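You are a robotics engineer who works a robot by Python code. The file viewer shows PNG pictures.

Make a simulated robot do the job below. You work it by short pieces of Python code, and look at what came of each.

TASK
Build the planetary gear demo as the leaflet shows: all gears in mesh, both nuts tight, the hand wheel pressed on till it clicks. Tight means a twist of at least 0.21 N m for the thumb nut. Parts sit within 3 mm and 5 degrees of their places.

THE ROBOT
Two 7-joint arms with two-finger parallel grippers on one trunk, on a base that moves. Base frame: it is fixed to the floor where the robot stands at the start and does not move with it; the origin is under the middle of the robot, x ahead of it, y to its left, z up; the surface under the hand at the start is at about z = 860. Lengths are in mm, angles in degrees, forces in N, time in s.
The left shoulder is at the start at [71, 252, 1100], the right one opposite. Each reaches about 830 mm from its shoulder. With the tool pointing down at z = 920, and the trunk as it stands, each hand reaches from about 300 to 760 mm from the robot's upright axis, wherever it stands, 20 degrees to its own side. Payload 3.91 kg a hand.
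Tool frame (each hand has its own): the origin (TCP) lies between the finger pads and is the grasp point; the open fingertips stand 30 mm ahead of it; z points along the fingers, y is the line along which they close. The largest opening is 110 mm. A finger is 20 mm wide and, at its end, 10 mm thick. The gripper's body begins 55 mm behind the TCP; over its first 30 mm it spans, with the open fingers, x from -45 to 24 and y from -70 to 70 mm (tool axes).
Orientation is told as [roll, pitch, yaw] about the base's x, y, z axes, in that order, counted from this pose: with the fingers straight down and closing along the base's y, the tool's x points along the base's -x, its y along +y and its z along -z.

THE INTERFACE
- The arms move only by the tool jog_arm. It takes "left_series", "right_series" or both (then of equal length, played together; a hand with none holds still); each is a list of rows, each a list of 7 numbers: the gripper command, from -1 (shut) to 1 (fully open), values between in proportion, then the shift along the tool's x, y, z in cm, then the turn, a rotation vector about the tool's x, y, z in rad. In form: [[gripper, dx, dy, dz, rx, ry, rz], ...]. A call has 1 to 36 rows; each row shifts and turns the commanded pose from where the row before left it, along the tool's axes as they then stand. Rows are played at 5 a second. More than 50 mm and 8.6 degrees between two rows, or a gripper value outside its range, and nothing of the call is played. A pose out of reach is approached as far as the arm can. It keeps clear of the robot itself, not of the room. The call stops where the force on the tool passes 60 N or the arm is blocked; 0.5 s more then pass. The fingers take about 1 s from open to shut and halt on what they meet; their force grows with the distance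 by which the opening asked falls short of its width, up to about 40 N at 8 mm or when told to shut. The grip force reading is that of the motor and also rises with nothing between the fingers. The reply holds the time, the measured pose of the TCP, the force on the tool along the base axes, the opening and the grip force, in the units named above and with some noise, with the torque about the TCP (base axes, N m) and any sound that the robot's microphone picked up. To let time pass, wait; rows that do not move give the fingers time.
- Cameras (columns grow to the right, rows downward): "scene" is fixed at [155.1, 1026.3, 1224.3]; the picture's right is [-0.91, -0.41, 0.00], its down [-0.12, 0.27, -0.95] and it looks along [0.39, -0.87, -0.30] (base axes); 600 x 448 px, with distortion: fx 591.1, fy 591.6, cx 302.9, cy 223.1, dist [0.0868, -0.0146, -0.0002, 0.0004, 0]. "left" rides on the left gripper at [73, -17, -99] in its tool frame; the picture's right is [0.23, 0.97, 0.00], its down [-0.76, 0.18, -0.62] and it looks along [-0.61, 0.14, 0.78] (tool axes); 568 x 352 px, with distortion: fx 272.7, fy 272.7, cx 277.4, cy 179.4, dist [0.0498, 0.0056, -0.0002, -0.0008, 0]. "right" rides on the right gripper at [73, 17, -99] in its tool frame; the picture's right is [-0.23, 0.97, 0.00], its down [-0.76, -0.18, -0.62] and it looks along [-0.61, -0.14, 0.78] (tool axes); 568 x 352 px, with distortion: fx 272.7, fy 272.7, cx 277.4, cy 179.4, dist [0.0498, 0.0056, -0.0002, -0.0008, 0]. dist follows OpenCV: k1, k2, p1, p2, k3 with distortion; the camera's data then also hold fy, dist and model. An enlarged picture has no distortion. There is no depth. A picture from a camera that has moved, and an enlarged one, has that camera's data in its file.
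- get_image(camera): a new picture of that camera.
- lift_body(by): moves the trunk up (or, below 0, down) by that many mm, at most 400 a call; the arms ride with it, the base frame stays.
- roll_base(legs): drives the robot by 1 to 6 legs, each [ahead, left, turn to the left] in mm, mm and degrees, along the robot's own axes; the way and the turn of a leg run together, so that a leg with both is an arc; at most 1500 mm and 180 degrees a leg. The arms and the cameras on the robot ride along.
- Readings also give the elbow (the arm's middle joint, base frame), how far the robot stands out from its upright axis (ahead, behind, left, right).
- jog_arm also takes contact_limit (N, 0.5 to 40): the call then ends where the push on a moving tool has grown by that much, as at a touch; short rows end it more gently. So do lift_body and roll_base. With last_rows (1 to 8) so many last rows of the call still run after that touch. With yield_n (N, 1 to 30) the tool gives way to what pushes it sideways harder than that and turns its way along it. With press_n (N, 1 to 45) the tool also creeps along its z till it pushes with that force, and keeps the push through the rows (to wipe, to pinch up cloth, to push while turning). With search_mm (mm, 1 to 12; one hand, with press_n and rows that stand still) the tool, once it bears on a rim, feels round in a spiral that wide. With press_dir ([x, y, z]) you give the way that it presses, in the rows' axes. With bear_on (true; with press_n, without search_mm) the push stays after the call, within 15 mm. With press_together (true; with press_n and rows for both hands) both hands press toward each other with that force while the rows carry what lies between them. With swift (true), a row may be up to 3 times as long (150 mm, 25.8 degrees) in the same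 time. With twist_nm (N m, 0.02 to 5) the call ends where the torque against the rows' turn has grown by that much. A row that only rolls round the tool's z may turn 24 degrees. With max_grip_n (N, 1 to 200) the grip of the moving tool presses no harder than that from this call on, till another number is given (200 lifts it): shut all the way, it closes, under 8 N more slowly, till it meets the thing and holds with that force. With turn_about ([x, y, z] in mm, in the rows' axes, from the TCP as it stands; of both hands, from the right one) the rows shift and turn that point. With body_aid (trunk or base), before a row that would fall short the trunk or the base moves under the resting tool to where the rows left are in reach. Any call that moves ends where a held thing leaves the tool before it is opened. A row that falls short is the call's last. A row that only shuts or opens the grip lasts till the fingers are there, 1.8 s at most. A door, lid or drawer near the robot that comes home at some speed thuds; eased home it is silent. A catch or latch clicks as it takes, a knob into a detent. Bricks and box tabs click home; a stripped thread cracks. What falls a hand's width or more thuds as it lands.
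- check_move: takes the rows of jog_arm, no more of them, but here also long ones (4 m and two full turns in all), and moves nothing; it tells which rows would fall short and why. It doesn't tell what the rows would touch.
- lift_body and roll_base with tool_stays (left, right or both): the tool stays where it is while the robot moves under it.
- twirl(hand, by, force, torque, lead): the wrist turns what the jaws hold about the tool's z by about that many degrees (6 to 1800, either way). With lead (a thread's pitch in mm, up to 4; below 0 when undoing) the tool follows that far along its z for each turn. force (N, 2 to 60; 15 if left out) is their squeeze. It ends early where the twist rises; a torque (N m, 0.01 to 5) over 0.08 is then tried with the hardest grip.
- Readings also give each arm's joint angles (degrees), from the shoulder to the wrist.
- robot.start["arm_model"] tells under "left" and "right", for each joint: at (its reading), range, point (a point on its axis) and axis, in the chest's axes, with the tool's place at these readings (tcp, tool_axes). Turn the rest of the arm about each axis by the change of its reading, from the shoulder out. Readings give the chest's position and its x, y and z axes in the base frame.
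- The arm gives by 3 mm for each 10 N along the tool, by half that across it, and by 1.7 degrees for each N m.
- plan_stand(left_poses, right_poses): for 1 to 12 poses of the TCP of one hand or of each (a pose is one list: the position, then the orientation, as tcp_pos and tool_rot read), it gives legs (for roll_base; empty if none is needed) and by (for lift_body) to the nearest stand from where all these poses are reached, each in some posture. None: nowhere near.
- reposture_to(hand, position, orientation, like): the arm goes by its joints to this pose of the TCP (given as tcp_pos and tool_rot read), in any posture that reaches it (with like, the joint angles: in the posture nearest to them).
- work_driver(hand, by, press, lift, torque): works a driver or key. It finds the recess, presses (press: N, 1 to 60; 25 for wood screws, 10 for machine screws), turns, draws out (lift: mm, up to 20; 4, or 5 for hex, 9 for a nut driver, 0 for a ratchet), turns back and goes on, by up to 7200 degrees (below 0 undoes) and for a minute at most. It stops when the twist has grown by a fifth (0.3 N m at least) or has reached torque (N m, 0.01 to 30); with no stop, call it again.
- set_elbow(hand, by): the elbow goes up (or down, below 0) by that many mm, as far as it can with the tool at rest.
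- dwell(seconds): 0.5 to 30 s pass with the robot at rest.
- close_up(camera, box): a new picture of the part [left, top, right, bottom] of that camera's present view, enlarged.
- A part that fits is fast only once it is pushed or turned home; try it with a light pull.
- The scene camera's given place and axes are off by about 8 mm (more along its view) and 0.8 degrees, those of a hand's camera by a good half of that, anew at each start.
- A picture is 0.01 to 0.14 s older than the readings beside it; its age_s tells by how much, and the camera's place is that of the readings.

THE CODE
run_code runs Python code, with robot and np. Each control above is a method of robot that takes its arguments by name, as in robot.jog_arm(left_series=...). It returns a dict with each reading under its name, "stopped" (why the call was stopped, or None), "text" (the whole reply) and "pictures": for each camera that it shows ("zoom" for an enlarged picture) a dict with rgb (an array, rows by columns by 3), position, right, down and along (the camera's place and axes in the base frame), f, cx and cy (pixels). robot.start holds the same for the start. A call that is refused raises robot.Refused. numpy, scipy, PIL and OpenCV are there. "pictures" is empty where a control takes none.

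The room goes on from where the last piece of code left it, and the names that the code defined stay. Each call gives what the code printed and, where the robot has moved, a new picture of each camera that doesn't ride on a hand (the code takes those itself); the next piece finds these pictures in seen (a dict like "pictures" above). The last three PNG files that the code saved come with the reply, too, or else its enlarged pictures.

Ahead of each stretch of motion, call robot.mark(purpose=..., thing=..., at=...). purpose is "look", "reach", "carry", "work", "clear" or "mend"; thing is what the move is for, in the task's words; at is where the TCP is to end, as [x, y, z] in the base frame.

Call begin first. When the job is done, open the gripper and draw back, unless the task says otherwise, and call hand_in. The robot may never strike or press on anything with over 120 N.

Request:
begin()

```text
The code runs in /workdir/runs/start0.
time: 0.0
left_tcp_pos: [364.1, -27.9, 1173.2]
left_tool_rot: [-0.2, 0.0, 0.1]
left_wrist_force: [0.0, -0.7, -0.4]
left_ft_torque: [0.01, 0.04, -0.01]
left_width: 109.9
left_finger_force: 0.1
left_joint angles: [142.9, 5.4, -67.7, 93.2, -63.8, 111.1, -82.6]
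left_elbow: [373.4, 255.7, 1240.4]
right_tcp_pos: [326.3, -383.6, 1196.4]
right_tool_rot: [0.1, 0.0, 0.1]
right_wrist_force: [0.7, -0.1, -0.3]
right_ft_torque: [0.02, 0.01, 0.02]
right_width: 109.9
right_finger_force: 0.1
right_joint angles: [35.7, 120.0, 29.3, 112.5, -46.9, 106.4, -144.5]
right_elbow: [75.4, -531.2, 1281.9]
trunk travel left (down, up): [-364.0, 150.0]
robot x, y, heading: [3.8, 0.7, 0.1]
stands out: [447.0, 303.0, 321.0, 613.0]
chest position: [52.6, -0.6, 1110.7]
chest axes: [[0.868, 0.0, -0.4966], [0.0, 1.0, 0.0], [0.4966, 0.0, 0.868]]
at 0 s; pictures: scene
```

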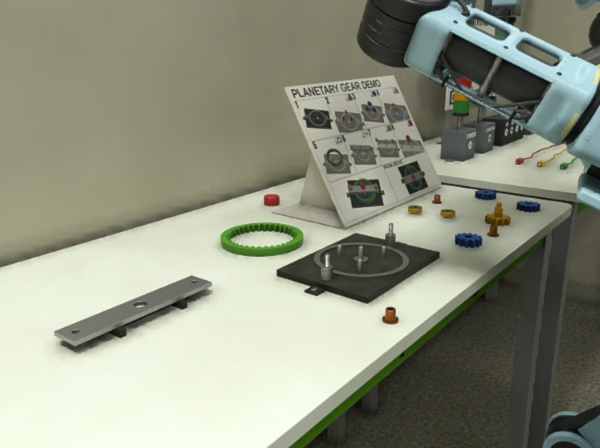

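```python
from PIL import Image
import json
print(robot.start.keys())
print(robot.start['text'])
print(robot.start['arm_model'])
def save(p,name):
    Image.fromarray(p['rgb']).save(name)
r=robot.close_up(camera='scene',box=[275,65,455,235])
print(r['text']); print({k:v for k,v in r['pictures']['zoom'].items() if k!='rgb'}, r['pictures']['zoom']['rgb'].shape)
save(r['pictures']['zoom'],'leaf.png')
L=robot.get_image(camera='left'); R=robot.get_image(camera='right')
save(L['pictures']['left'],'l.png'); save(R['pictures']['right'],'r.png')
print({k:v for k,v in L['pictures']['left'].items() if k!='rgb'})
```

```text
dict_keys(['stopped', 'text', 'time', 'left_tcp_pos', 'left_tool_rot', 'left_wrist_force', 'left_ft_torque', 'left_width', 'left_finger_force', 'left_joint angles', 'left_elbow', 'right_tcp_pos', 'right_tool_rot', 'right_wrist_force', 'right_ft_torque', 'right_width', 'right_finger_force', 'right_joint angles', 'right_elbow', 'trunk travel left (down, up)', 'robot x, y, heading', 'stands out', 'chest position', 'chest axes', 'pictures', 'arm_model'])
time: 0.0
left_tcp_pos: [364.1, -27.9, 1173.2]
left_tool_rot: [-0.2, 0.0, 0.1]
left_wrist_force: [0.0, -0.7, -0.4]
left_ft_torque: [0.01, 0.04, -0.01]
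left_width: 109.9
left_finger_force: 0.1
left_joint angles: [142.9, 5.4, -67.7, 93.2, -63.8, 111.1, -82.6]
left_elbow: [373.4, 255.7, 1240.4]
right_tcp_pos: [326.3, -383.6, 1196.4]
right_tool_rot: [0.1, 0.0, 0.1]
right_wrist_force: [0.7, -0.1, -0.3]
right_ft_torque: [0.02, 0.01, 0.02]
right_width: 109.9
right_finger_force: 0.1
right_joint angles: [35.7, 120.0, 29.3, 112.5, -46.9, 106.4, -144.5]
right_elbow: [75.4, -531.2, 1281.9]
trunk travel left (down, up): [-364.0, 150.0]
robot x, y, heading: [3.8, 0.7, 0.1]
stands out: [447.0, 303.0, 321.0, 613.0]
chest position: [52.6, -0.6, 1110.7]
chest axes: [[0.868, 0.0, -0.4966], [0.0, 1.0, 0.0], [0.4966, 0.0, 0.868]]
{'left': {'at': [142.88, 5.4, -67.68, 93.17, -63.8, 111.09, -82.56], 'range': [[-66.0, 170.0], [-23.0, 147.0], [-147.0, 147.0], [2.0, 144.0], [-164.0, 164.0], [-115.0, 115.0], [-172.0, 172.0]], 'point': [[20.0, 182.0, 0.0], [20.0, 252.0, 0.0], [80.0, 261.4, 79.3], [212.5, 255.7, 273.1], [202.2, 166.1, 322.4], [143.1, -27.1, 375.5], [170.4, -27.2, 327.8]], 'axis': [[0.0, -1.0, 0.0], [-0.7973, 0.0, 0.6035], [-0.6009, -0.0941, -0.7938], [0.7592, -0.3781, -0.5298], [0.2831, 0.9248, -0.2543], [0.8611, -0.1283, 0.492], [-0.4959, 0.0014, 0.8684]], 'slides': [False, False, False, False, False, False, False], 'tcp': [237.3, -27.4, 210.5], 'tool_axes': [[-0.8684, -0.0012, -0.4959], [-0.0003, 1.0, -0.0018], [0.4959, -0.0014, -0.8684]]}, 'right': {'at': [35.75, 119.99, 29.27, 112.49, -46.92, 106.43, -144.54], 'range': [[-66.0, 170.0], [-23.0, 147.0], [-147.0, 147.0], [2.0, 144.0], [-164.0, 164.0], [-115.0, 115.0], [-172.0, 172.0]], 'point': [[20.0, -182.0, 0.0], [20.0, -252.0, 0.0], [-9.2, -338.5, 40.5], [-63.4, -532.9, 160.6], [-13.4, -499.4, 243.9], [98.9, -383.0, 376.2], [126.2, -383.0, 328.4]], 'axis': [[0.0, -1.0, 0.0],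 [-0.8116, 0.0, -0.5842], [-0.292, -0.8661, 0.4057], [-0.8382, 0.436, 0.3276], [0.5373, 0.5571, 0.6333], [-0.5042, 0.8141, -0.2884], [0.4965, 0.0, -0.868]], 'slides': [False, False, False, False, False, False, False], 'tcp': [193.2, -383.0, 211.3], 'tool_axes': [[-0.868, -0.0008, -0.4965], [-0.0007, 1.0, -0.0003], [0.4965, 0.0, -0.868]]}}
2.65 times; it has an f, cx and cy of its own
{'position': array([ 155.1, 1026.3, 1224.3]), 'right': array([-0.9118, -0.4107,  0.    ]), 'down': array([-0.1222,  0.2713, -0.9547]), 'along': array([ 0.3921, -0.8705, -0.2976]), 'f': 1564.1, 'cx': 136.7, 'cy': 415.2, 'age_s': 0.058} (447, 600, 3)
{'position': array([ 291.1,  -44.4, 1273.1]), 'right': array([-0.2284,  0.9736, -0.0017]), 'down': array([0.7616, 0.1798, 0.6226]), 'along': array([ 0.6064,  0.1409, -0.7825]), 'f': 272.7, 'cx': 277.4, 'cy': 179.4, 'fy': 272.7, 'dist': array([ 0.0498,  0.0056, -0.0002, -0.0008,  0.    ]), 'model': 'radial', 'age_s': 0.047}
at 0 s; pictures: leaf.png, l.png, r.png
```

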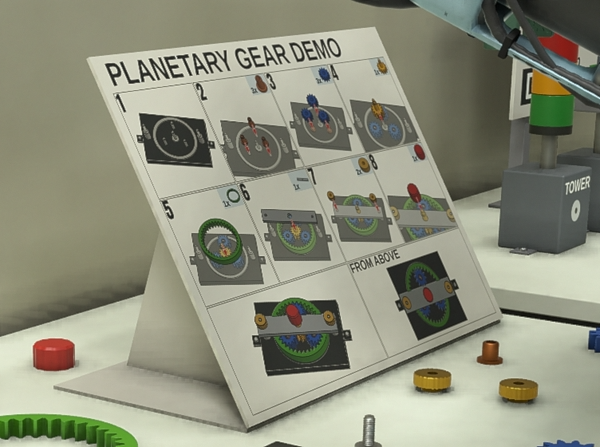

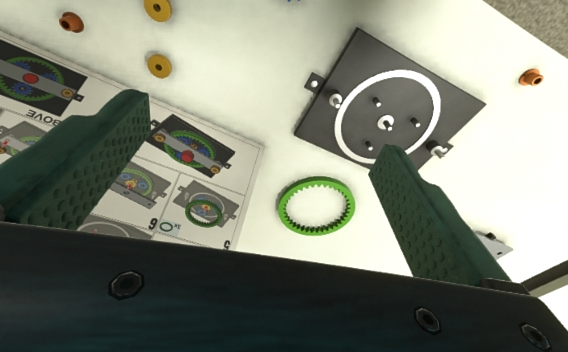

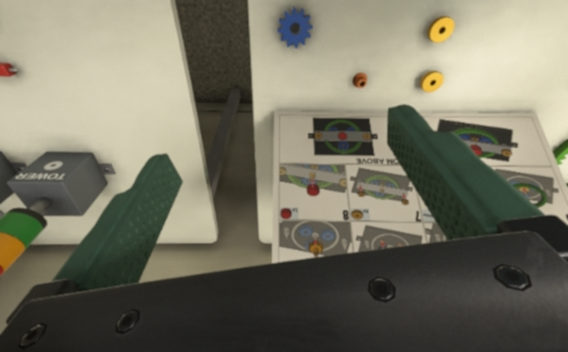

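```python
def zoom(cam,box,name):
    r=robot.close_up(camera=cam,box=box); p=r['pictures']['zoom']; save(p,name); return p
p=zoom('scene',[290,85,380,152],'a.png')
p=zoom('scene',[345,80,435,147],'b.png')
p=zoom('scene',[305,120,395,187],'c.png')
```

```text
at 0 s; pictures: a.png, b.png, c.png
```

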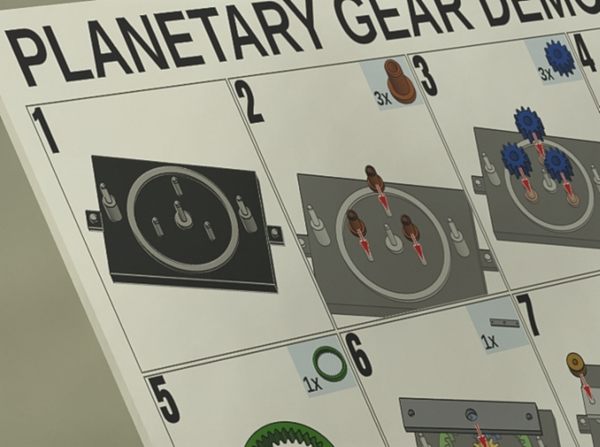

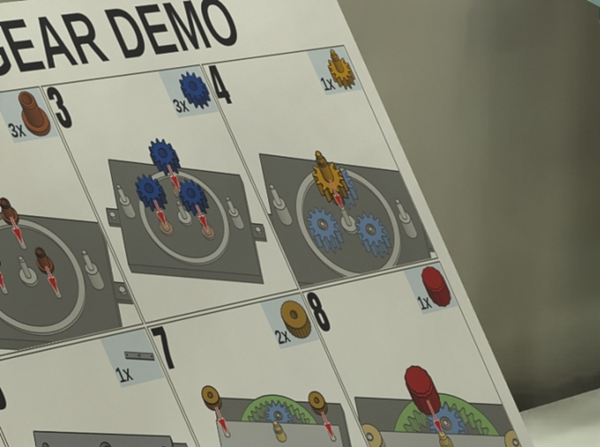

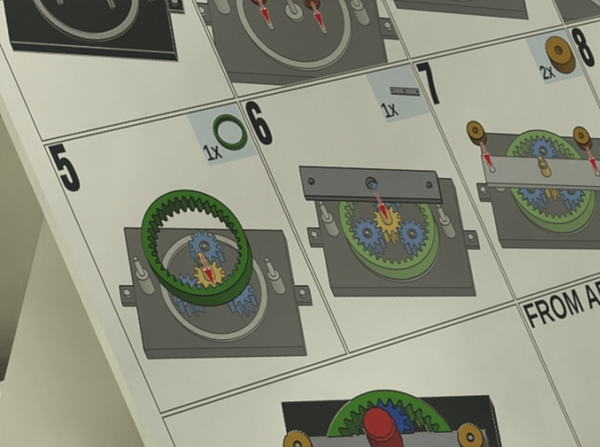

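```python
p=zoom('scene',[355,112,445,179],'a.png')
p=zoom('scene',[335,155,435,230],'b.png')
p=zoom('right',[270,105,450,260],'c.png')
```

```text
at 0 s; pictures: a.png, b.png, c.png
```

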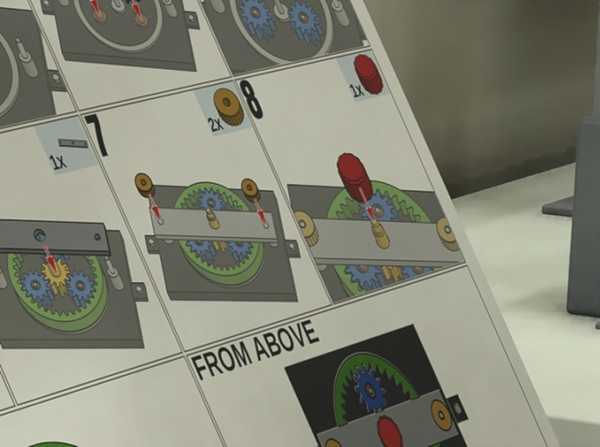

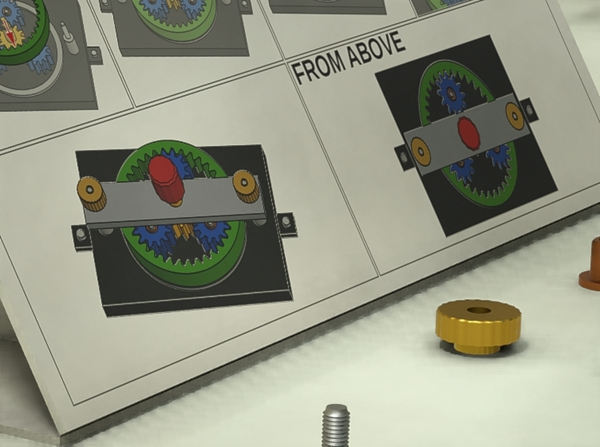

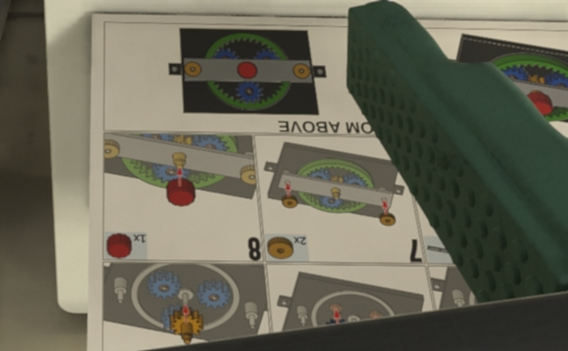

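```python
p=zoom('scene',[270,200,450,335],'a.png')
p=zoom('scene',[435,170,555,260],'b.png')
p=zoom('scene',[45,240,225,375],'c.png')
```

```text
at 0 s; pictures: a.png, b.png, c.png
```

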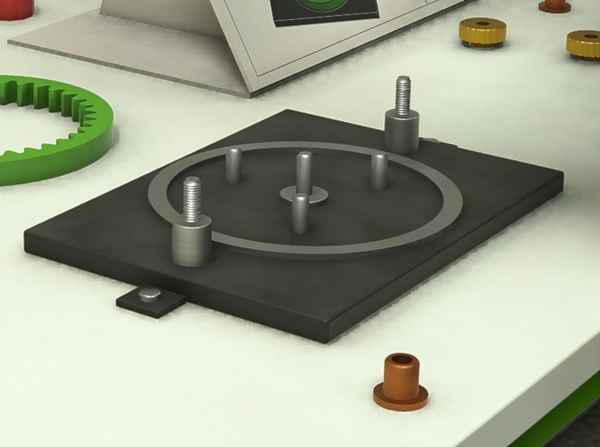

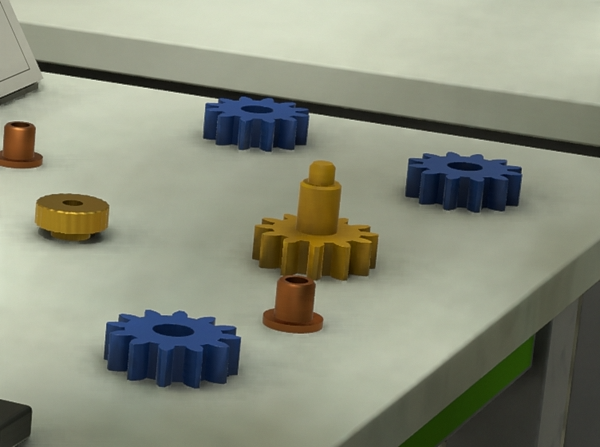

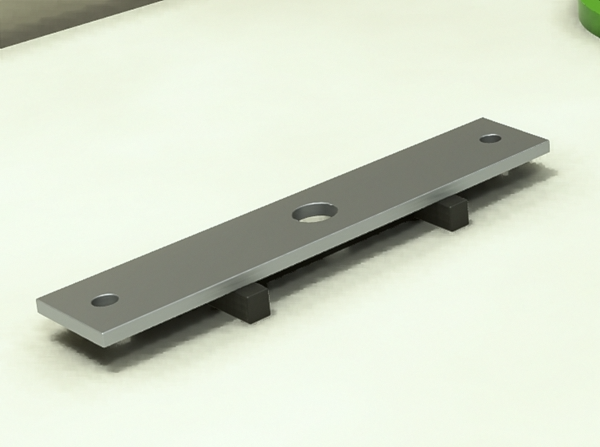

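```python
import cv2
from scipy.spatial.transform import Rotation as Rot
def ray(p,u,v):
    if 'dist' in p and p.get('dist') is not None:
        K=np.array([[p['f'],0,p['cx']],[0,p.get('fy',p['f']),p['cy']],[0,0,1]])
        x,y=cv2.undistortPoints(np.array([[[u,v]]],float),K,np.array(p['dist'],float))[0,0]
    else:
        x=(u-p['cx'])/p['f']; y=(v-p['cy'])/p.get('fy',p['f'])
    d=np.array(p['along'])+x*np.array(p['right'])+y*np.array(p['down'])
    return np.array(p['position'],float), d/np.linalg.norm(d)
def onz(p,u,v,z):
    o,d=ray(p,u,v); return o+d*(z-o[2])/d[2]
def tri(obs):
    A=np.zeros((3,3));b=np.zeros(3)
    for p,u,v in obs:
        o,d=ray(p,u,v); M=np.eye(3)-np.outer(d,d); A+=M; b+=M@o
    X=np.linalg.solve(A,b)
    return X,[np.linalg.norm(np.cross(X-ray(p,u,v)[0],ray(p,u,v)[1])) for p,u,v in obs]
S0=robot.start['pictures']['scene']; L0=L['pictures']['left']; R0=R['pictures']['right']
np.set_printoptions(precision=2,suppress=True)
for n,(u,v) in dict(bushA=(390,320),bushB=(493,235),bushC=(437,202),g1=(468,243),g2=(485,197),g3=(528,209),sun=(497,222),nut1=(415,213),nut2=(448,217),wheel=(271,203),ring=(261,243),bar=(140,315),plate=(360,270)).items():
    print(n,onz(S0,u,v,860))
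for n,(u,v) in dict(bushA=(529,78),bushC=(72,22),nut1=(160,66),nut2=(158,9),ring=(316,206),plate=(386,122)).items():
    print('L',n,onz(L0,u,v,862))
for n,(u,v) in dict(bushC=(360,80),nut1=(432,81),nut2=(441,29),g2=(295,27)).items():
    print('R',n,onz(R0,u,v,865))
p=zoom('scene',[235,175,325,242],'a.png')
p=zoom('scene',[455,185,545,252],'b.png')
pl=zoom('left',[280,15,500,215],'c.png')
```

```text
bushA [346.67 313.9  860.  ]
bushB [ 269.07 -119.55  860.  ]
bushC [ 418.35 -317.6   860.  ]
g1 [304.48 -52.03 860.  ]
g2 [ 324.43 -408.72  860.  ]
g3 [ 223.99 -339.21  860.  ]
sun [ 272.95 -210.68  860.  ]
nut1 [ 442.33 -207.29  860.  ]
nut2 [ 371.21 -205.95  860.  ]
wheel [ 767.06 -151.82  860.  ]
ring [655.19 106.68 860.  ]
bar [665.07 439.46 860.  ]
plate [442.56 158.82 860.  ]
L bushA [346.4  338.07 862.  ]
L bushC [ 419.25 -285.16  862.  ]
L nut1 [ 446.67 -180.79  862.  ]
L nut2 [ 376.7  -179.72  862.  ]
L ring [660.2  124.17 862.  ]
L plate [452.09 175.17 862.  ]
R bushC [ 423.42 -275.73  865.  ]
R nut1 [ 451.42 -169.11  865.  ]
R nut2 [ 380.35 -166.91  865.  ]
R g2 [ 329.77 -360.53  865.  ]
at 0 s; pictures: a.png, b.png, c.png
```

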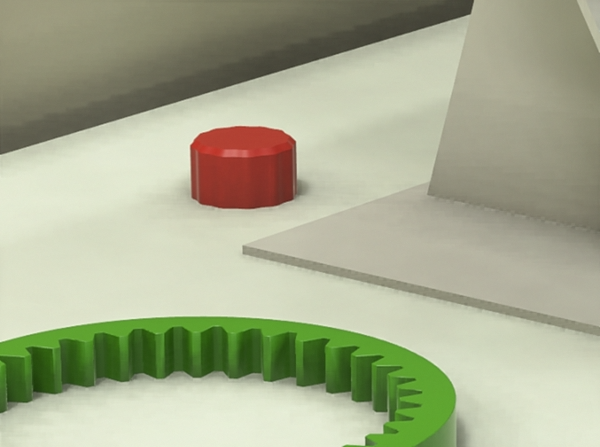

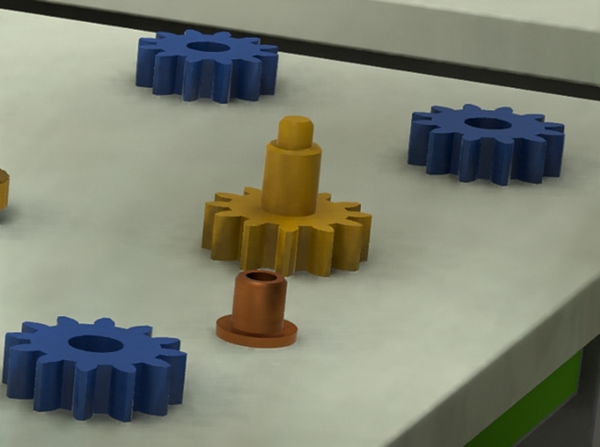

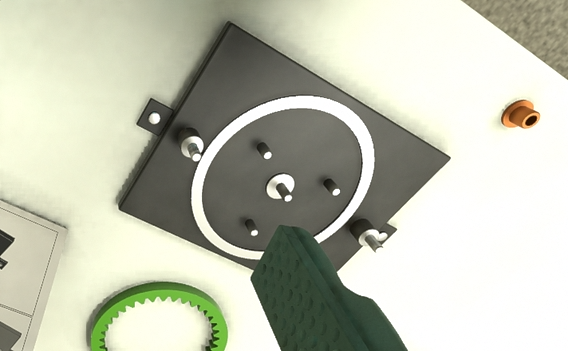

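```python
import time
t=time.time()
for i in range(6):
    r=robot.get_image(camera='left'); p=r['pictures']['left']
    print(p['position'],np.array(p['right'])*100,np.array(p['along'])*100, list(r.keys()))
print(time.time()-t, r['text'])
t=time.time()
for i in range(3):
    r=robot.close_up(camera='left',box=[340,85,435,144]); p=r['pictures']['zoom']
    print(p['position'],np.array(p['right'])*100,np.array(p['along'])*100,p['f'],p['cx'],p['cy'],p['rgb'].shape)
print(time.time()-t, r['text'])
save(p,'a.png')
p=zoom('scene',[315,215,405,282],'b.png')
p=zoom('right',[250,0,345,59],'c.png')
```

```text
[ 291.1  -44.4 1273.1] [-22.84  97.36  -0.17] [ 60.64  14.09 -78.25] ['stopped', 'text', 'taken', 'pictures']
[ 291.1  -44.4 1273.1] [-22.84  97.36  -0.17] [ 60.64  14.09 -78.25] ['stopped', 'text', 'taken', 'pictures']
[ 291.1  -44.4 1273.1] [-22.84  97.36  -0.17] [ 60.64  14.09 -78.25] ['stopped', 'text', 'taken', 'pictures']
[ 291.1  -44.4 1273.1] [-22.84  97.36  -0.17] [ 60.64  14.09 -78.25] ['stopped', 'text', 'taken', 'pictures']
[ 291.1  -44.4 1273.1] [-22.84  97.36  -0.17] [ 60.64  14.09 -78.25] ['stopped', 'text', 'taken', 'pictures']
[ 291.1  -44.4 1273.1] [-22.84  97.36  -0.17] [ 60.64  14.09 -78.25] ['stopped', 'text', 'taken', 'pictures']
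2.4633171558380127 taken
[ 291.1  -44.4 1273.1] [-22.84  97.36  -0.17] [ 60.64  14.09 -78.25] 1627.9 -364.2 558.9 (351, 568, 3)
[ 291.1  -44.4 1273.1] [-22.84  97.36  -0.17] [ 60.64  14.09 -78.25] 1627.9 -364.2 558.9 (351, 568, 3)
[ 291.1  -44.4 1273.1] [-22.84  97.36  -0.17] [ 60.64  14.09 -78.25] 1627.9 -364.2 558.9 (351, 568, 3)
0.9277610778808594 5.97 times; it has an f, cx and cy of its own
at 0 s; pictures: a.png, b.png, c.png
```

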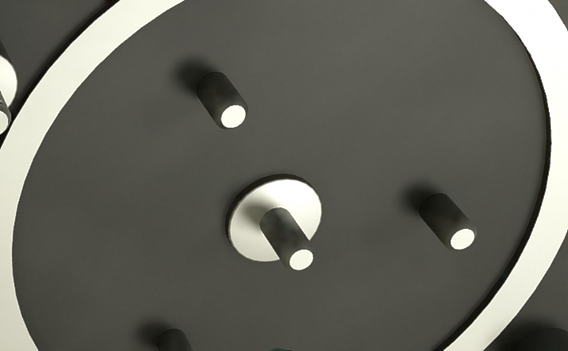

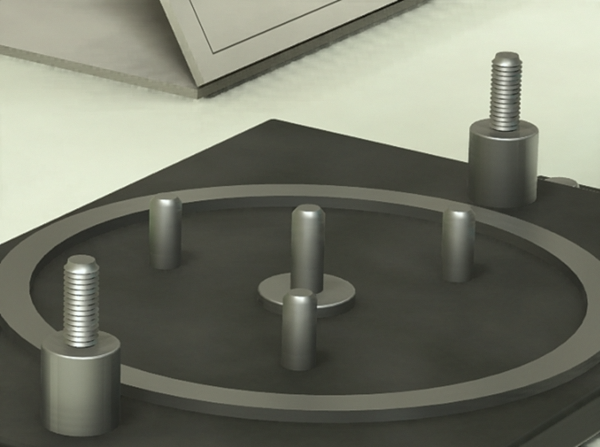

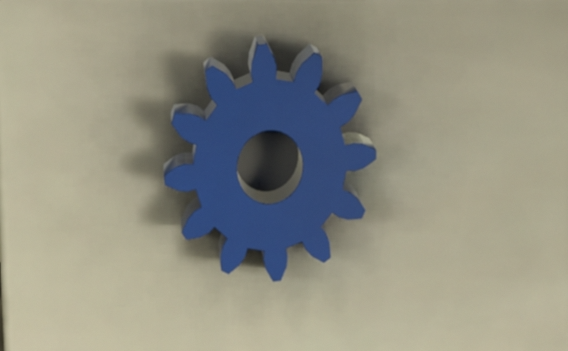

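```python
import pickle
V={}
def mosaic(cam,name,box=None,Z=5.0):
    base=robot.get_image(camera=cam)['pictures'][cam]
    H,W=base['rgb'].shape[:2]
    if box is None: box=[0,0,W,H]
    f=base['f']*Z; cx=(base['cx']+0.5)*Z-0.5; cy=(base['cy']+0.5)*Z-0.5
    Wb,Hb=int(W*Z),int(H*Z)
    K=np.array([[base['f'],0,base['cx']],[0,base['fy'],base['cy']],[0,0,1]]);Kn=np.array([[f,0,cx],[0,f,cy],[0,0,1]])
    m1,m2=cv2.initUndistortRectifyMap(K,np.array(base['dist']),None,Kn,(Wb,Hb),cv2.CV_32FC1)
    big=cv2.remap(base['rgb'],m1,m2,cv2.INTER_CUBIC)
    tw=int(W/Z); th=int(H/Z)
    nx=max(1,int(np.ceil((box[2]-box[0]-tw)/(tw-8)))+1); ny=max(1,int(np.ceil((box[3]-box[1]-th)/(th-6)))+1)
    acc=np.zeros((Hb,Wb,3),np.float32); wt=np.zeros((Hb,Wb),np.float32)
    for y in np.linspace(box[1],max(box[1],box[3]-th),ny):
        for x in np.linspace(box[0],max(box[0],box[2]-tw),nx):
            x=int(round(min(max(x,0),W-tw))); y=int(round(min(max(y,0),H-th)))
            p=robot.close_up(camera=cam,box=[x,y,x+tw,y+th])['pictures']['zoom']
            s=f/p['f']; M=np.array([[s,0,cx-s*p['cx']],[0,s,cy-s*p['cy']]])
            h,w=p['rgb'].shape[:2]
            ww=np.minimum.outer(np.minimum(np.arange(h),np.arange(h)[::-1]),np.minimum(np.arange(w),np.arange(w)[::-1])).astype(np.float32)
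            ww=np.clip(ww-1,0,20)
            a=cv2.warpAffine(p['rgb'].astype(np.float32),M,(Wb,Hb),flags=cv2.INTER_LINEAR); b=cv2.warpAffine(ww,M,(Wb,Hb))
            acc+=a*b[...,None]; wt+=b
    m=wt>0.01
    big[m]=np.clip(acc[m]/wt[m][:,None],0,255).astype(np.uint8)
    v=dict(rgb=big,f=f,cx=cx,cy=cy,cam=cam,name=name,Z=Z,**{k:np.array(base[k],float) for k in ['position','right','down','along']})
    V[name]=v
    pickle.dump(v,open(name+'.pkl','wb'))
    return v
def crop(v,box,name,scale=None,grid=True,pts=None,maxw=1100):
    x0,y0,x1,y1=[int(b) for b in box]
    x0=max(x0,0);y0=max(y0,0);x1=min(x1,v['rgb'].shape[1]);y1=min(y1,v['rgb'].shape[0])
    if scale is None: scale=min(maxw/(x1-x0),800/(y1-y0))
    M=np.array([[scale,0,-scale*x0],[0,scale,-scale*y0]])
    src=v['rgb']
    if scale<0.7: src=cv2.GaussianBlur(src,(0,0),0.4/scale)
    im=cv2.warpAffine(src,M,(int((x1-x0)*scale),int((y1-y0)*scale)),flags=cv2.INTER_CUBIC)
    if grid:
        st=[s for s in [10,20,50,100,200,500] if s*scale>=55][0]
        for x in range((x0//st+1)*st,x1,st):
            X=int(round((x-x0)*scale)); cv2.line(im,(X,0),(X,8),(255,0,255),1); cv2.putText(im,str(x),(X-14,20),0,0.38,(255,0,255),1,cv2.LINE_AA)
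            for y in range((y0//st+1)*st,y1,st):
                cv2.circle(im,(X,int(round((y-y0)*scale))),1,(255,0,255),-1)
        for y in range((y0//st+1)*st,y1,st):
            Y=int(round((y-y0)*scale)); cv2.line(im,(0,Y),(8,Y),(255,0,255),1); cv2.putText(im,str(y),(10,Y+4),0,0.38,(255,0,255),1,cv2.LINE_AA)
    if pts is not None:
        for q in pts:
            X=(q[0]-x0)*scale;Y=(q[1]-y0)*scale
            if abs(X)<5000 and abs(Y)<5000: cv2.circle(im,(int(round(X*16)),int(round(Y*16))),16,(0,255,255),-1,cv2.LINE_AA,4)
    if name: Image.fromarray(im).save(name)
    return im
t=time.time()
mosaic('scene','S0',[40,160,570,360],Z=5.9); mosaic('left','L0',[40,0,568,270]); mosaic('right','R0',[240,0,568,170])
print(time.time()-t)
crop(V['S0'],[200,950,3400,2150],'a.png',maxw=1500);crop(V['L0'],[0,0,2840,1400],'b.png',maxw=1500);crop(V['R0'],[1200,0,2840,900],'c.png');
```

```text
46.872490882873535
at 0 s; pictures: a.png, b.png, c.png
```

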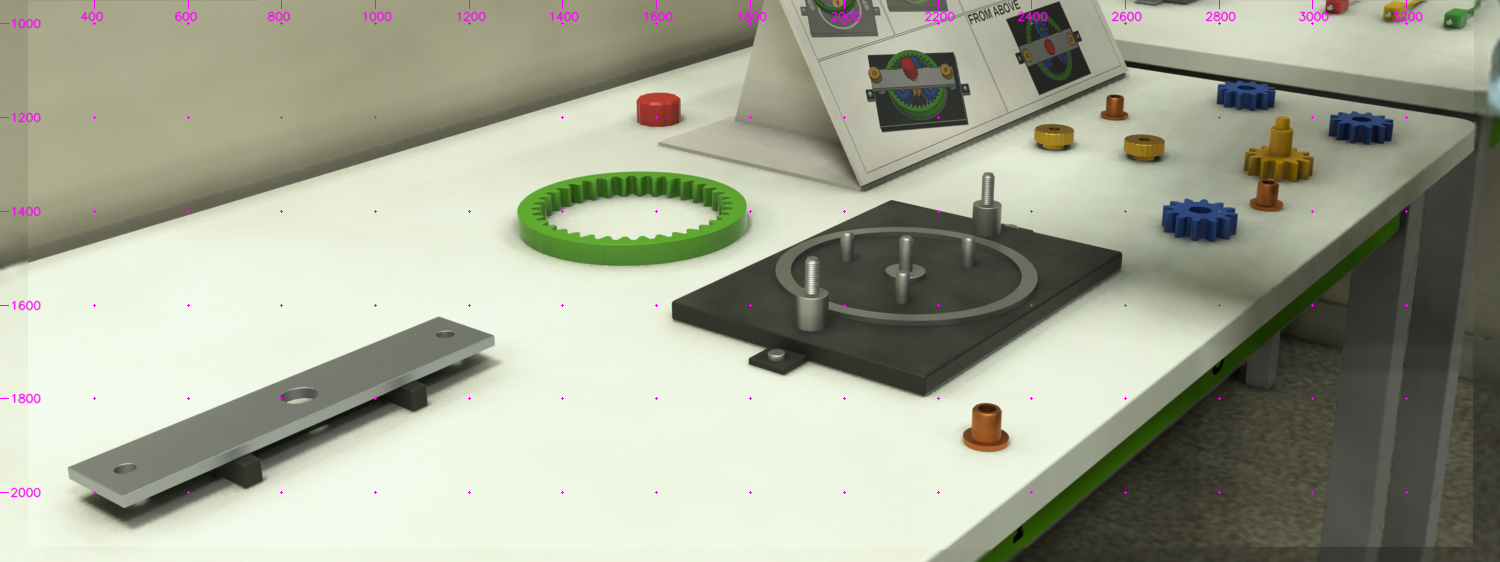

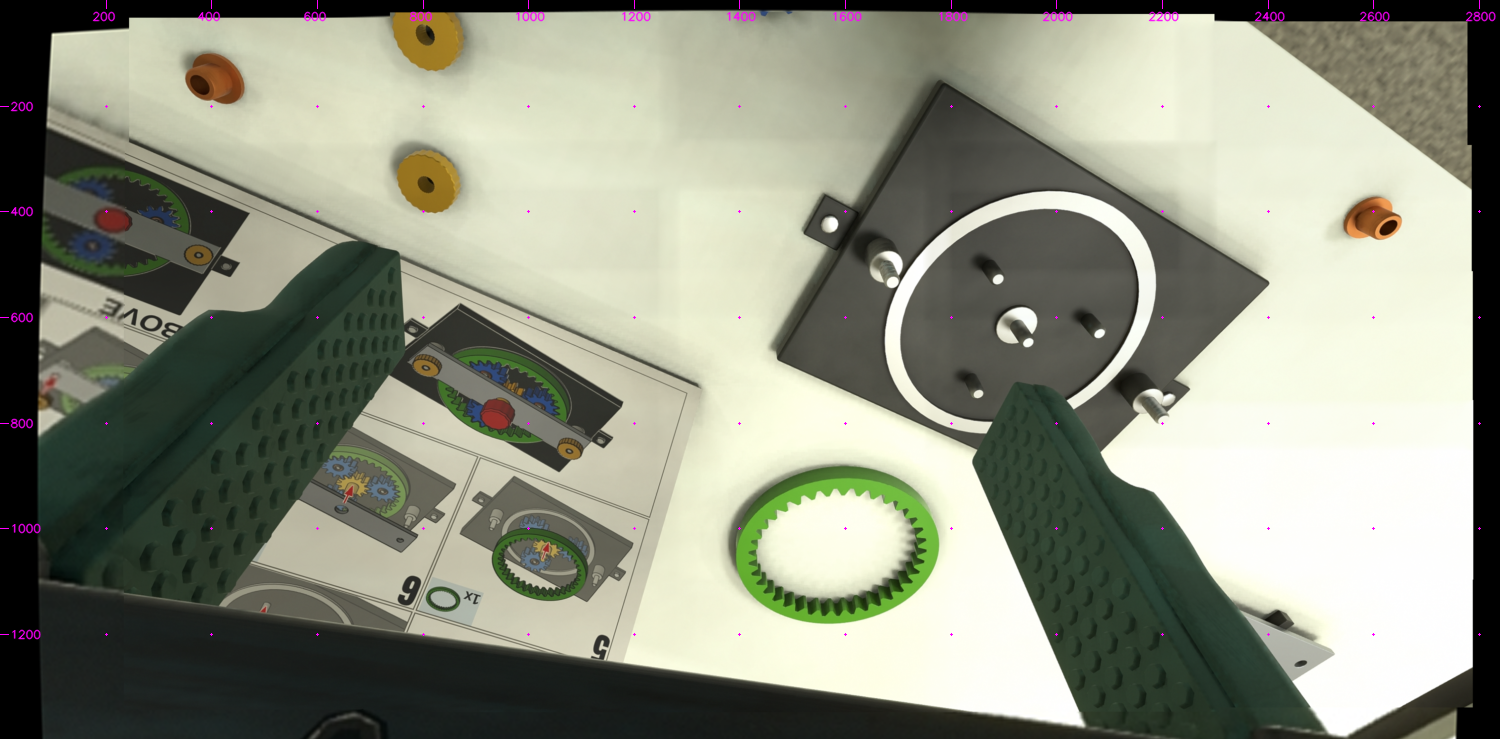

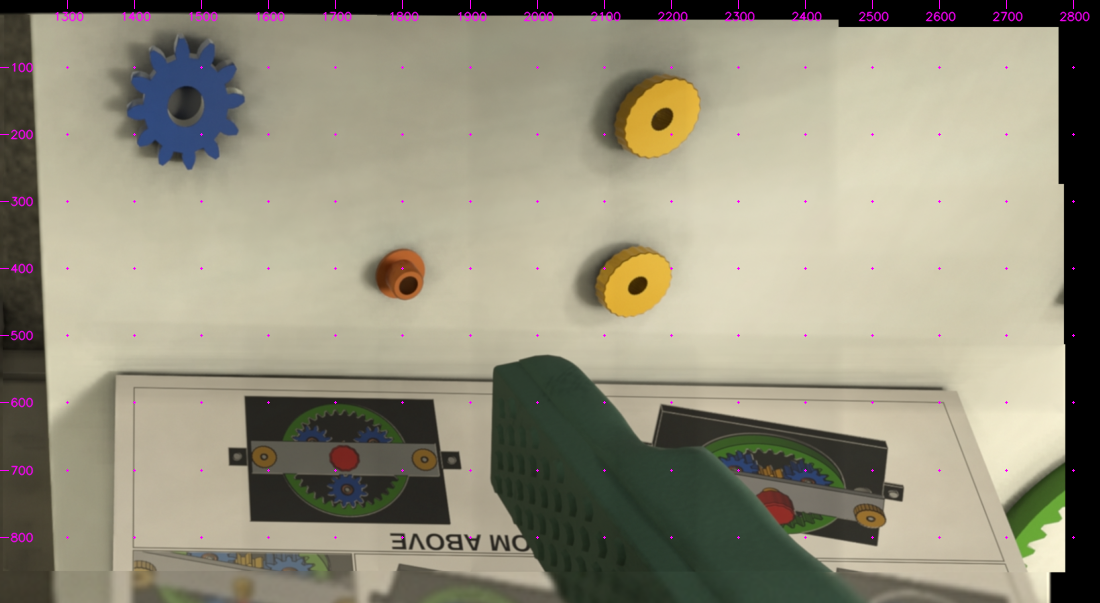

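```python
from scipy.optimize import least_squares
from scipy.ndimage import map_coordinates
CAL={'scene':np.zeros(6),'left':np.zeros(6),'right':np.zeros(6)}
def pose(v,cal=None):
    c=(CAL if cal is None else cal)[v['cam']]
    Rm=np.c_[v['right'],v['down'],v['along']]
    return v['position']+Rm@c[:3], Rm@Rot.from_rotvec(np.radians(c[3:6])).as_matrix()
def proj(v,X,cal=None):
    o,Rm=pose(v,cal); q=(np.asarray(X,float)-o)@Rm
    return np.stack([v['f']*q[...,0]/q[...,2]+v['cx'],v['f']*q[...,1]/q[...,2]+v['cy']],-1)
def back(v,uv,z,cal=None):
    o,Rm=pose(v,cal); uv=np.asarray(uv,float)
    d=np.stack([(uv[...,0]-v['cx'])/v['f'],(uv[...,1]-v['cy'])/v['f'],np.ones(uv.shape[:-1])],-1)@Rm.T
    return o+d*((z-o[2])/d[...,2])[...,None]
def samp(v,uv):
    return np.stack([map_coordinates(v['rgb'][...,c],[uv[...,1],uv[...,0]],order=1,output=np.float32) for c in range(3)],-1)
def rect(v,c,half,z,name=None,res=None,pts=None,circ=None):
    # top view: image up = +x, image left = +y
    if res is None: res=2*half/600
    n=int(2*half/res); a=(np.arange(n)-(n-1)/2)*res
    X=np.stack([c[0]-a[:,None]+0*a[None,:],c[1]-a[None,:]+0*a[:,None],np.full((n,n),z)],-1)
    uv=proj(v,X).astype(np.float32)
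    im=cv2.remap(v['rgb'],uv[...,0],uv[...,1],cv2.INTER_CUBIC)
    f=lambda q:(int(round(((c[1]-q[1])/res+(n-1)/2)*16)),int(round(((c[0]-q[0])/res+(n-1)/2)*16)))
    if pts is not None:
        for q in pts: cv2.circle(im,f(q),16,(0,255,255),-1,cv2.LINE_AA,4)
    if circ is not None:
        for q in circ: cv2.circle(im,f(q),int(q[2]/res*16),(255,0,255),1,cv2.LINE_AA,4)
    if name: Image.fromarray(im).save(name)
    return im
from scipy.ndimage import gaussian_filter1d
def fitc(v,uv0,z,r,w=1.2,sign=0,arc=(0,360),it=3,wts=(1,1,1)):
    c=back(v,uv0,z)[:2]; th=np.radians(np.linspace(arc[0],arc[1],90,endpoint=False))
    for k in range(it):
        rr=r+np.linspace(-w,w,61)
        X=np.stack([c[0]+np.cos(th)[:,None]*rr,c[1]+np.sin(th)[:,None]*rr,np.full((len(th),len(rr)),z)],-1)
        I=samp(v,proj(v,X)); g=gaussian_filter1d(I,2,axis=1,order=1,mode='nearest')
        s=np.linalg.norm(g,axis=-1) if sign==0 else sign*(g@np.array(wts,float))
        j=s.argmax(1); P=X[np.arange(len(th)),j]
        o=least_squares(lambda q:np.hypot(P[:,0]-q[0],P[:,1]-q[1])-q[2],[c[0],c[1],r],loss='cauchy',f_scale=0.1)
        c=o.x[:2]; r=o.x[2]; w=max(w*0.7,0.5)
    return dict(c=np.r_[c,z],r=r,uv=proj(v,np.r_[c,z]),P=P,pix=proj(v,P),mad=np.median(abs(o.fun)))
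def sheet(ims,name,cols=4):
    h=max(i.shape[0] for i in ims);w=max(i.shape[1] for i in ims);rows=(len(ims)+cols-1)//cols
    o=np.zeros((rows*h,min(cols,len(ims))*w,3),np.uint8)
    for k,i in enumerate(ims): o[k//cols*h:k//cols*h+i.shape[0],k%cols*w:k%cols*w+i.shape[1]]=i
    Image.fromarray(o).save(name)
sS=lambda x,y:(200+x/0.46875,950+y/0.46875)
sL=lambda x,y:(x*2840/1500,y*2840/1500)
sR=lambda x,y:(1200+x*1640/1100,y*1640/1100)
init={'S0':dict(bA=sS(986.5,409),pc=sS(906,237.5),p1=sS(902,273),p2=sS(847,234),p3=sS(968,239),s1=sS(812,259),s2=sS(988,174),k1=sS(924,380),k2=sS(1121,253),k3=sS(891,200),n1=sS(1054,128),n2=sS(1144,139),bC=sS(1115,96),g2=sS(1246,88),h1=sS(125,468),lf=sS(862,187)),
'L0':dict(bA=sL(1388.5,227),pc=sL(1028,342.5),p1=sL(1099.5,333),p2=sL(978,393.5),p3=sL(998,279),s1=sL(1164,419),s2=sL(892,282),k1=sL(1269,284),k2=sL(943,83),k3=sL(779,358),n1=sL(426,184.5),n2=sL(425,35),bC=sL(200,85),h1=sL(1301,663),lf=sL(700,387)),
'R0':dict(n1=sR(637.5,285.5),n2=sR(662,119),bC=sR(408,285),g2=sR(186,106),lf=sR(957,392))}
for k,(vn,d) in enumerate(init.items()):
    ims=[]
    for n,uv in d.items():
        im=crop(V[vn],[uv[0]-40,uv[1]-40,uv[0]+40,uv[1]+40],None,scale=3.5,pts=[uv]); cv2.putText(im,n,(200,260),0,0.7,(255,0,0),2); ims.append(im)
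    sheet(ims,'abc'[k]+'.png')
```

```text
at 0 s; pictures: a.png, b.png, c.png
```

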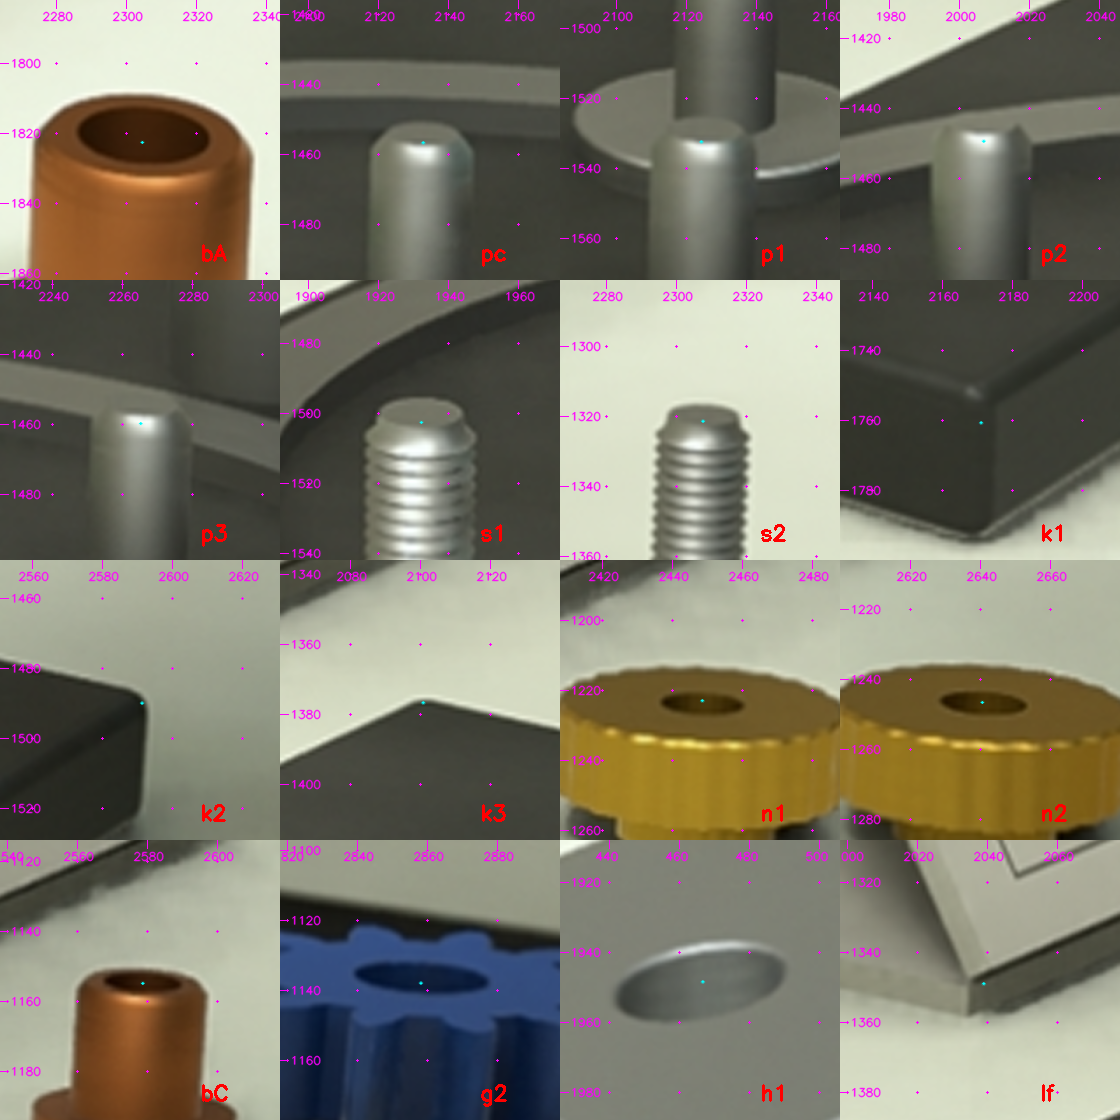

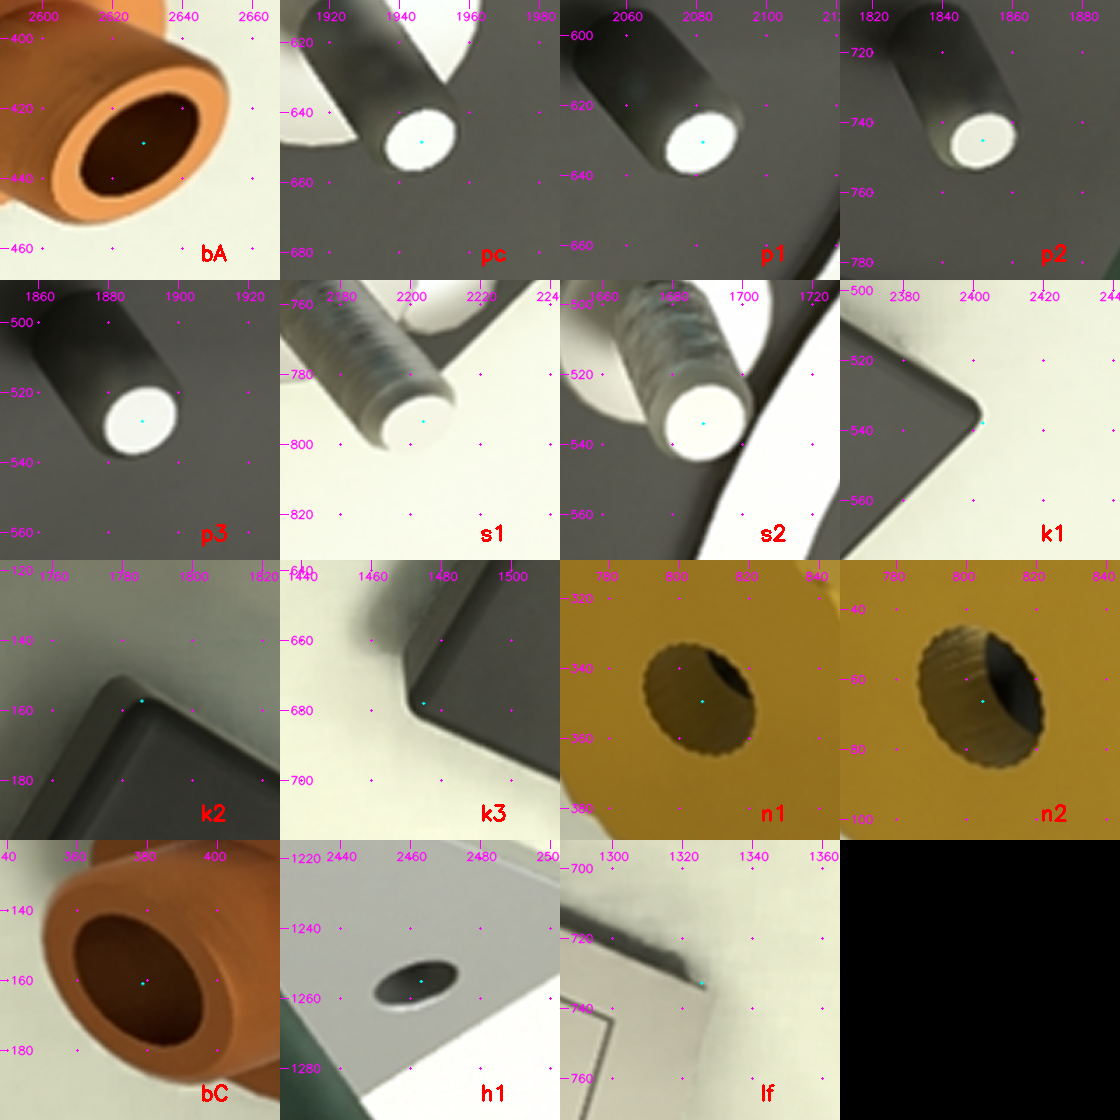

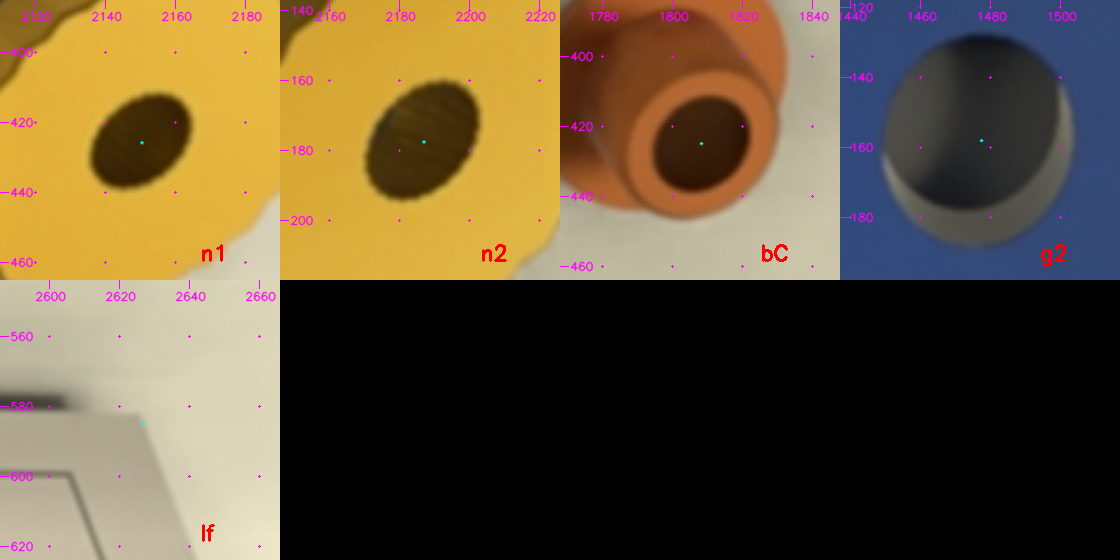

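```python
OBS={'S0':dict(bA=(2304.8,1820.5),pc=(2132.5,1453.8),p1=(2124.2,1528.8),p2=(2005.8,1444.2),p3=(2265.3,1454.8),s1=(1932,1499.6),s2=(2307.7,1319.4),n1=(2448.4,1223.9),n2=(2640.8,1246.8),bC=(2578.7,1154.9),g2=(2858.3,1136.4),h1=(466,1948.3),lf=(2035,1349),lg=(2048.5,1318)),
'L0':dict(bA=(2627.9,430.3),pc=(1945.8,648),p1=(2081.2,630.7),p2=(1851.7,745.1),p3=(1889,528.1),s1=(2202,794.3),s2=(1689.3,533.8),n1=(805.7,348.7),n2=(804.4,65),bC=(377.6,160),h1=(2461.6,1256.4),lf=(1328,735),lg=(1300,743.5)),
'R0':dict(n1=(2150,425.3),n2=(2186.5,177.2),bC=(1808.3,424.9),g2=(1476.5,158.1),lf=(2625.5,582.5),lg=(2605.5,599.5))}
PT={}
EXTRA=[]
def tri2(name,z0=875):
    A=np.zeros((3,3));b=np.zeros(3);n=0
    for vn,d in OBS.items():
        if name in d:
            o,_=pose(V[vn]); dd=back(V[vn],d[name],z0)-o; last=dd+o; dd/=np.linalg.norm(dd); M=np.eye(3)-np.outer(dd,dd);A+=M;b+=M@o;n+=1
    return np.linalg.solve(A,b) if n>1 else last
SAMEZ=[('p1','p2'),('p1','p3'),('s1','s2'),('n1','n2'),('bA','bC')]
def BA(verbose=True):
    names=sorted({n for d in OBS.values() for n in d})
    x0=np.r_[CAL['scene'],CAL['left'],CAL['right'],np.concatenate([PT.get(n,tri2(n)) for n in names])]
    def un(x): return dict(scene=x[:6],left=x[6:12],right=x[12:18]),{n:x[18+3*i:21+3*i] for i,n in enumerate(names)}
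    def res(x):
        cal,P=un(x); r=[cal['scene']/[8,8,12,.8,.8,.8],cal['left']/[4,4,5,.5,.5,.5],cal['right']/[4,4,5,.5,.5,.5]]
        for vn,d in OBS.items():
            r.append(((proj(V[vn],np.array([P[n] for n in d]),cal)-np.array(list(d.values())))/1.0).ravel())
        r.append([(P[a][2]-P[b][2])/0.1 for a,b in SAMEZ if a in P and b in P])
        r.append([(P[a][2]-875)/100 for a in P])
        for e in EXTRA: r.append(e(cal,P))
        return np.concatenate(r)
    o=least_squares(res,x0,loss='soft_l1',f_scale=2); cal,P=un(o.x); CAL.update(cal); PT.update(P)
    sd=np.sqrt(np.diag(np.linalg.inv(o.jac.T@o.jac))); sc,sp=un(sd)
    for k in cal: print(k,cal[k],'+-',sc[k])
    if verbose:
        for n in P: print(n,P[n],'+-',sp[n],{vn:np.round(proj(V[vn],P[n])-d[n],1).tolist() for vn,d in OBS.items() if n in d})
    print('cost',o.cost)
BA()
mosaic('right','R0',[0,0,568,300])
ims=[crop(V['L0'],[450,420,900,870],None,scale=1.5),crop(V['L0'],[1780,680,2230,1130],None,scale=1.5)]
sheet(ims,'a.png')
ims=[crop(V['R0'],[550,720,1000,1170],None,scale=1.5),crop(V['R0'],[1850,480,2300,930],None,scale=1.5)]
sheet(ims,'b.png')
```

```text
scene [ 0.05 -4.55 -0.41 -0.24 -0.3   0.24] +- [5.88 4.73 9.58 0.1  0.25 0.19]
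left [ 0.81  0.55  5.52  0.2  -0.13  0.12] +- [3.15 3.01 3.69 0.25 0.21 0.21]
right [-1.56 -1.09 -2.8   0.16  0.12 -0.29] +- [3.53 3.27 3.91 0.36 0.26 0.27]
bA [347.39 328.07 883.78] +- [3.77 4.77 4.66] {'S0': [-0.1, -0.1], 'L0': [0.0, -0.1]}
bC [ 417.7  -277.15  883.78] +- [3.88 3.33 4.66] {'S0': [-0.3, -0.5], 'L0': [0.3, -0.2], 'R0': [-0.4, -0.1]}
g2 [ 325.36 -361.88  880.12] +- [3.81 3.71 4.73] {'S0': [0.4, 0.1], 'R0': [0.1, 0.3]}
h1 [681.18 543.51 884.48] +- [5.3  6.7  4.87] {'S0': [-0.1, -0.1], 'L0': [0.0, -0.4]}
lf [537.82  -8.14 870.09] +- [4.14 3.35 4.82] {'S0': [1.6, 0.1], 'L0': [1.6, 1.5], 'R0': [-1.0, 0.2]}
lg [537.92 -18.49 877.78] +- [4.13 3.32 4.77] {'S0': [-0.8, 0.3], 'L0': [-1.6, -0.8], 'R0': [1.0, -0.1]}
n1 [ 442.22 -174.58  880.28] +- [3.83 3.09 4.67] {'S0': [-0.4, 0.1], 'L0': [-0.1, -0.2], 'R0': [0.0, -0.1]}
n2 [ 372.81 -172.71  880.27] +- [3.62 3.03 4.67] {'S0': [-0.3, 0.0], 'L0': [-0.3, -0.0], 'R0': [0.2, -0.2]}
p1 [434.21 202.69 896.42] +- [3.75 4.04 4.61] {'S0': [0.3, 0.3], 'L0': [-0.1, 0.4]}
p2 [487.1  152.74 896.42] +- [3.89 3.84 4.61] {'S0': [0.0, -0.0], 'L0': [0.0, 0.0]}
p3 [417.26 131.84 896.42] +- [3.64 3.65 4.61] {'S0': [-0.0, -0.1], 'L0': [0.0, -0.0]}
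pc [446.11 162.28 902.56] +- [3.74 3.83 4.58] {'S0': [0.1, 0.0], 'L0': [-0.0, 0.1]}
s1 [468.15 254.77 917.5 ] +- [3.89 4.38 4.5 ] {'S0': [-0.0, 0.1], 'L0': [-0.0, -0.0]}
s2 [424.05  70.   917.49] +- [3.61 3.39 4.5 ] {'S0': [-0.1, -0.2], 'L0': [0.0, -0.1]}
cost 8.685235580644033
at 0 s; pictures: a.png, b.png
```

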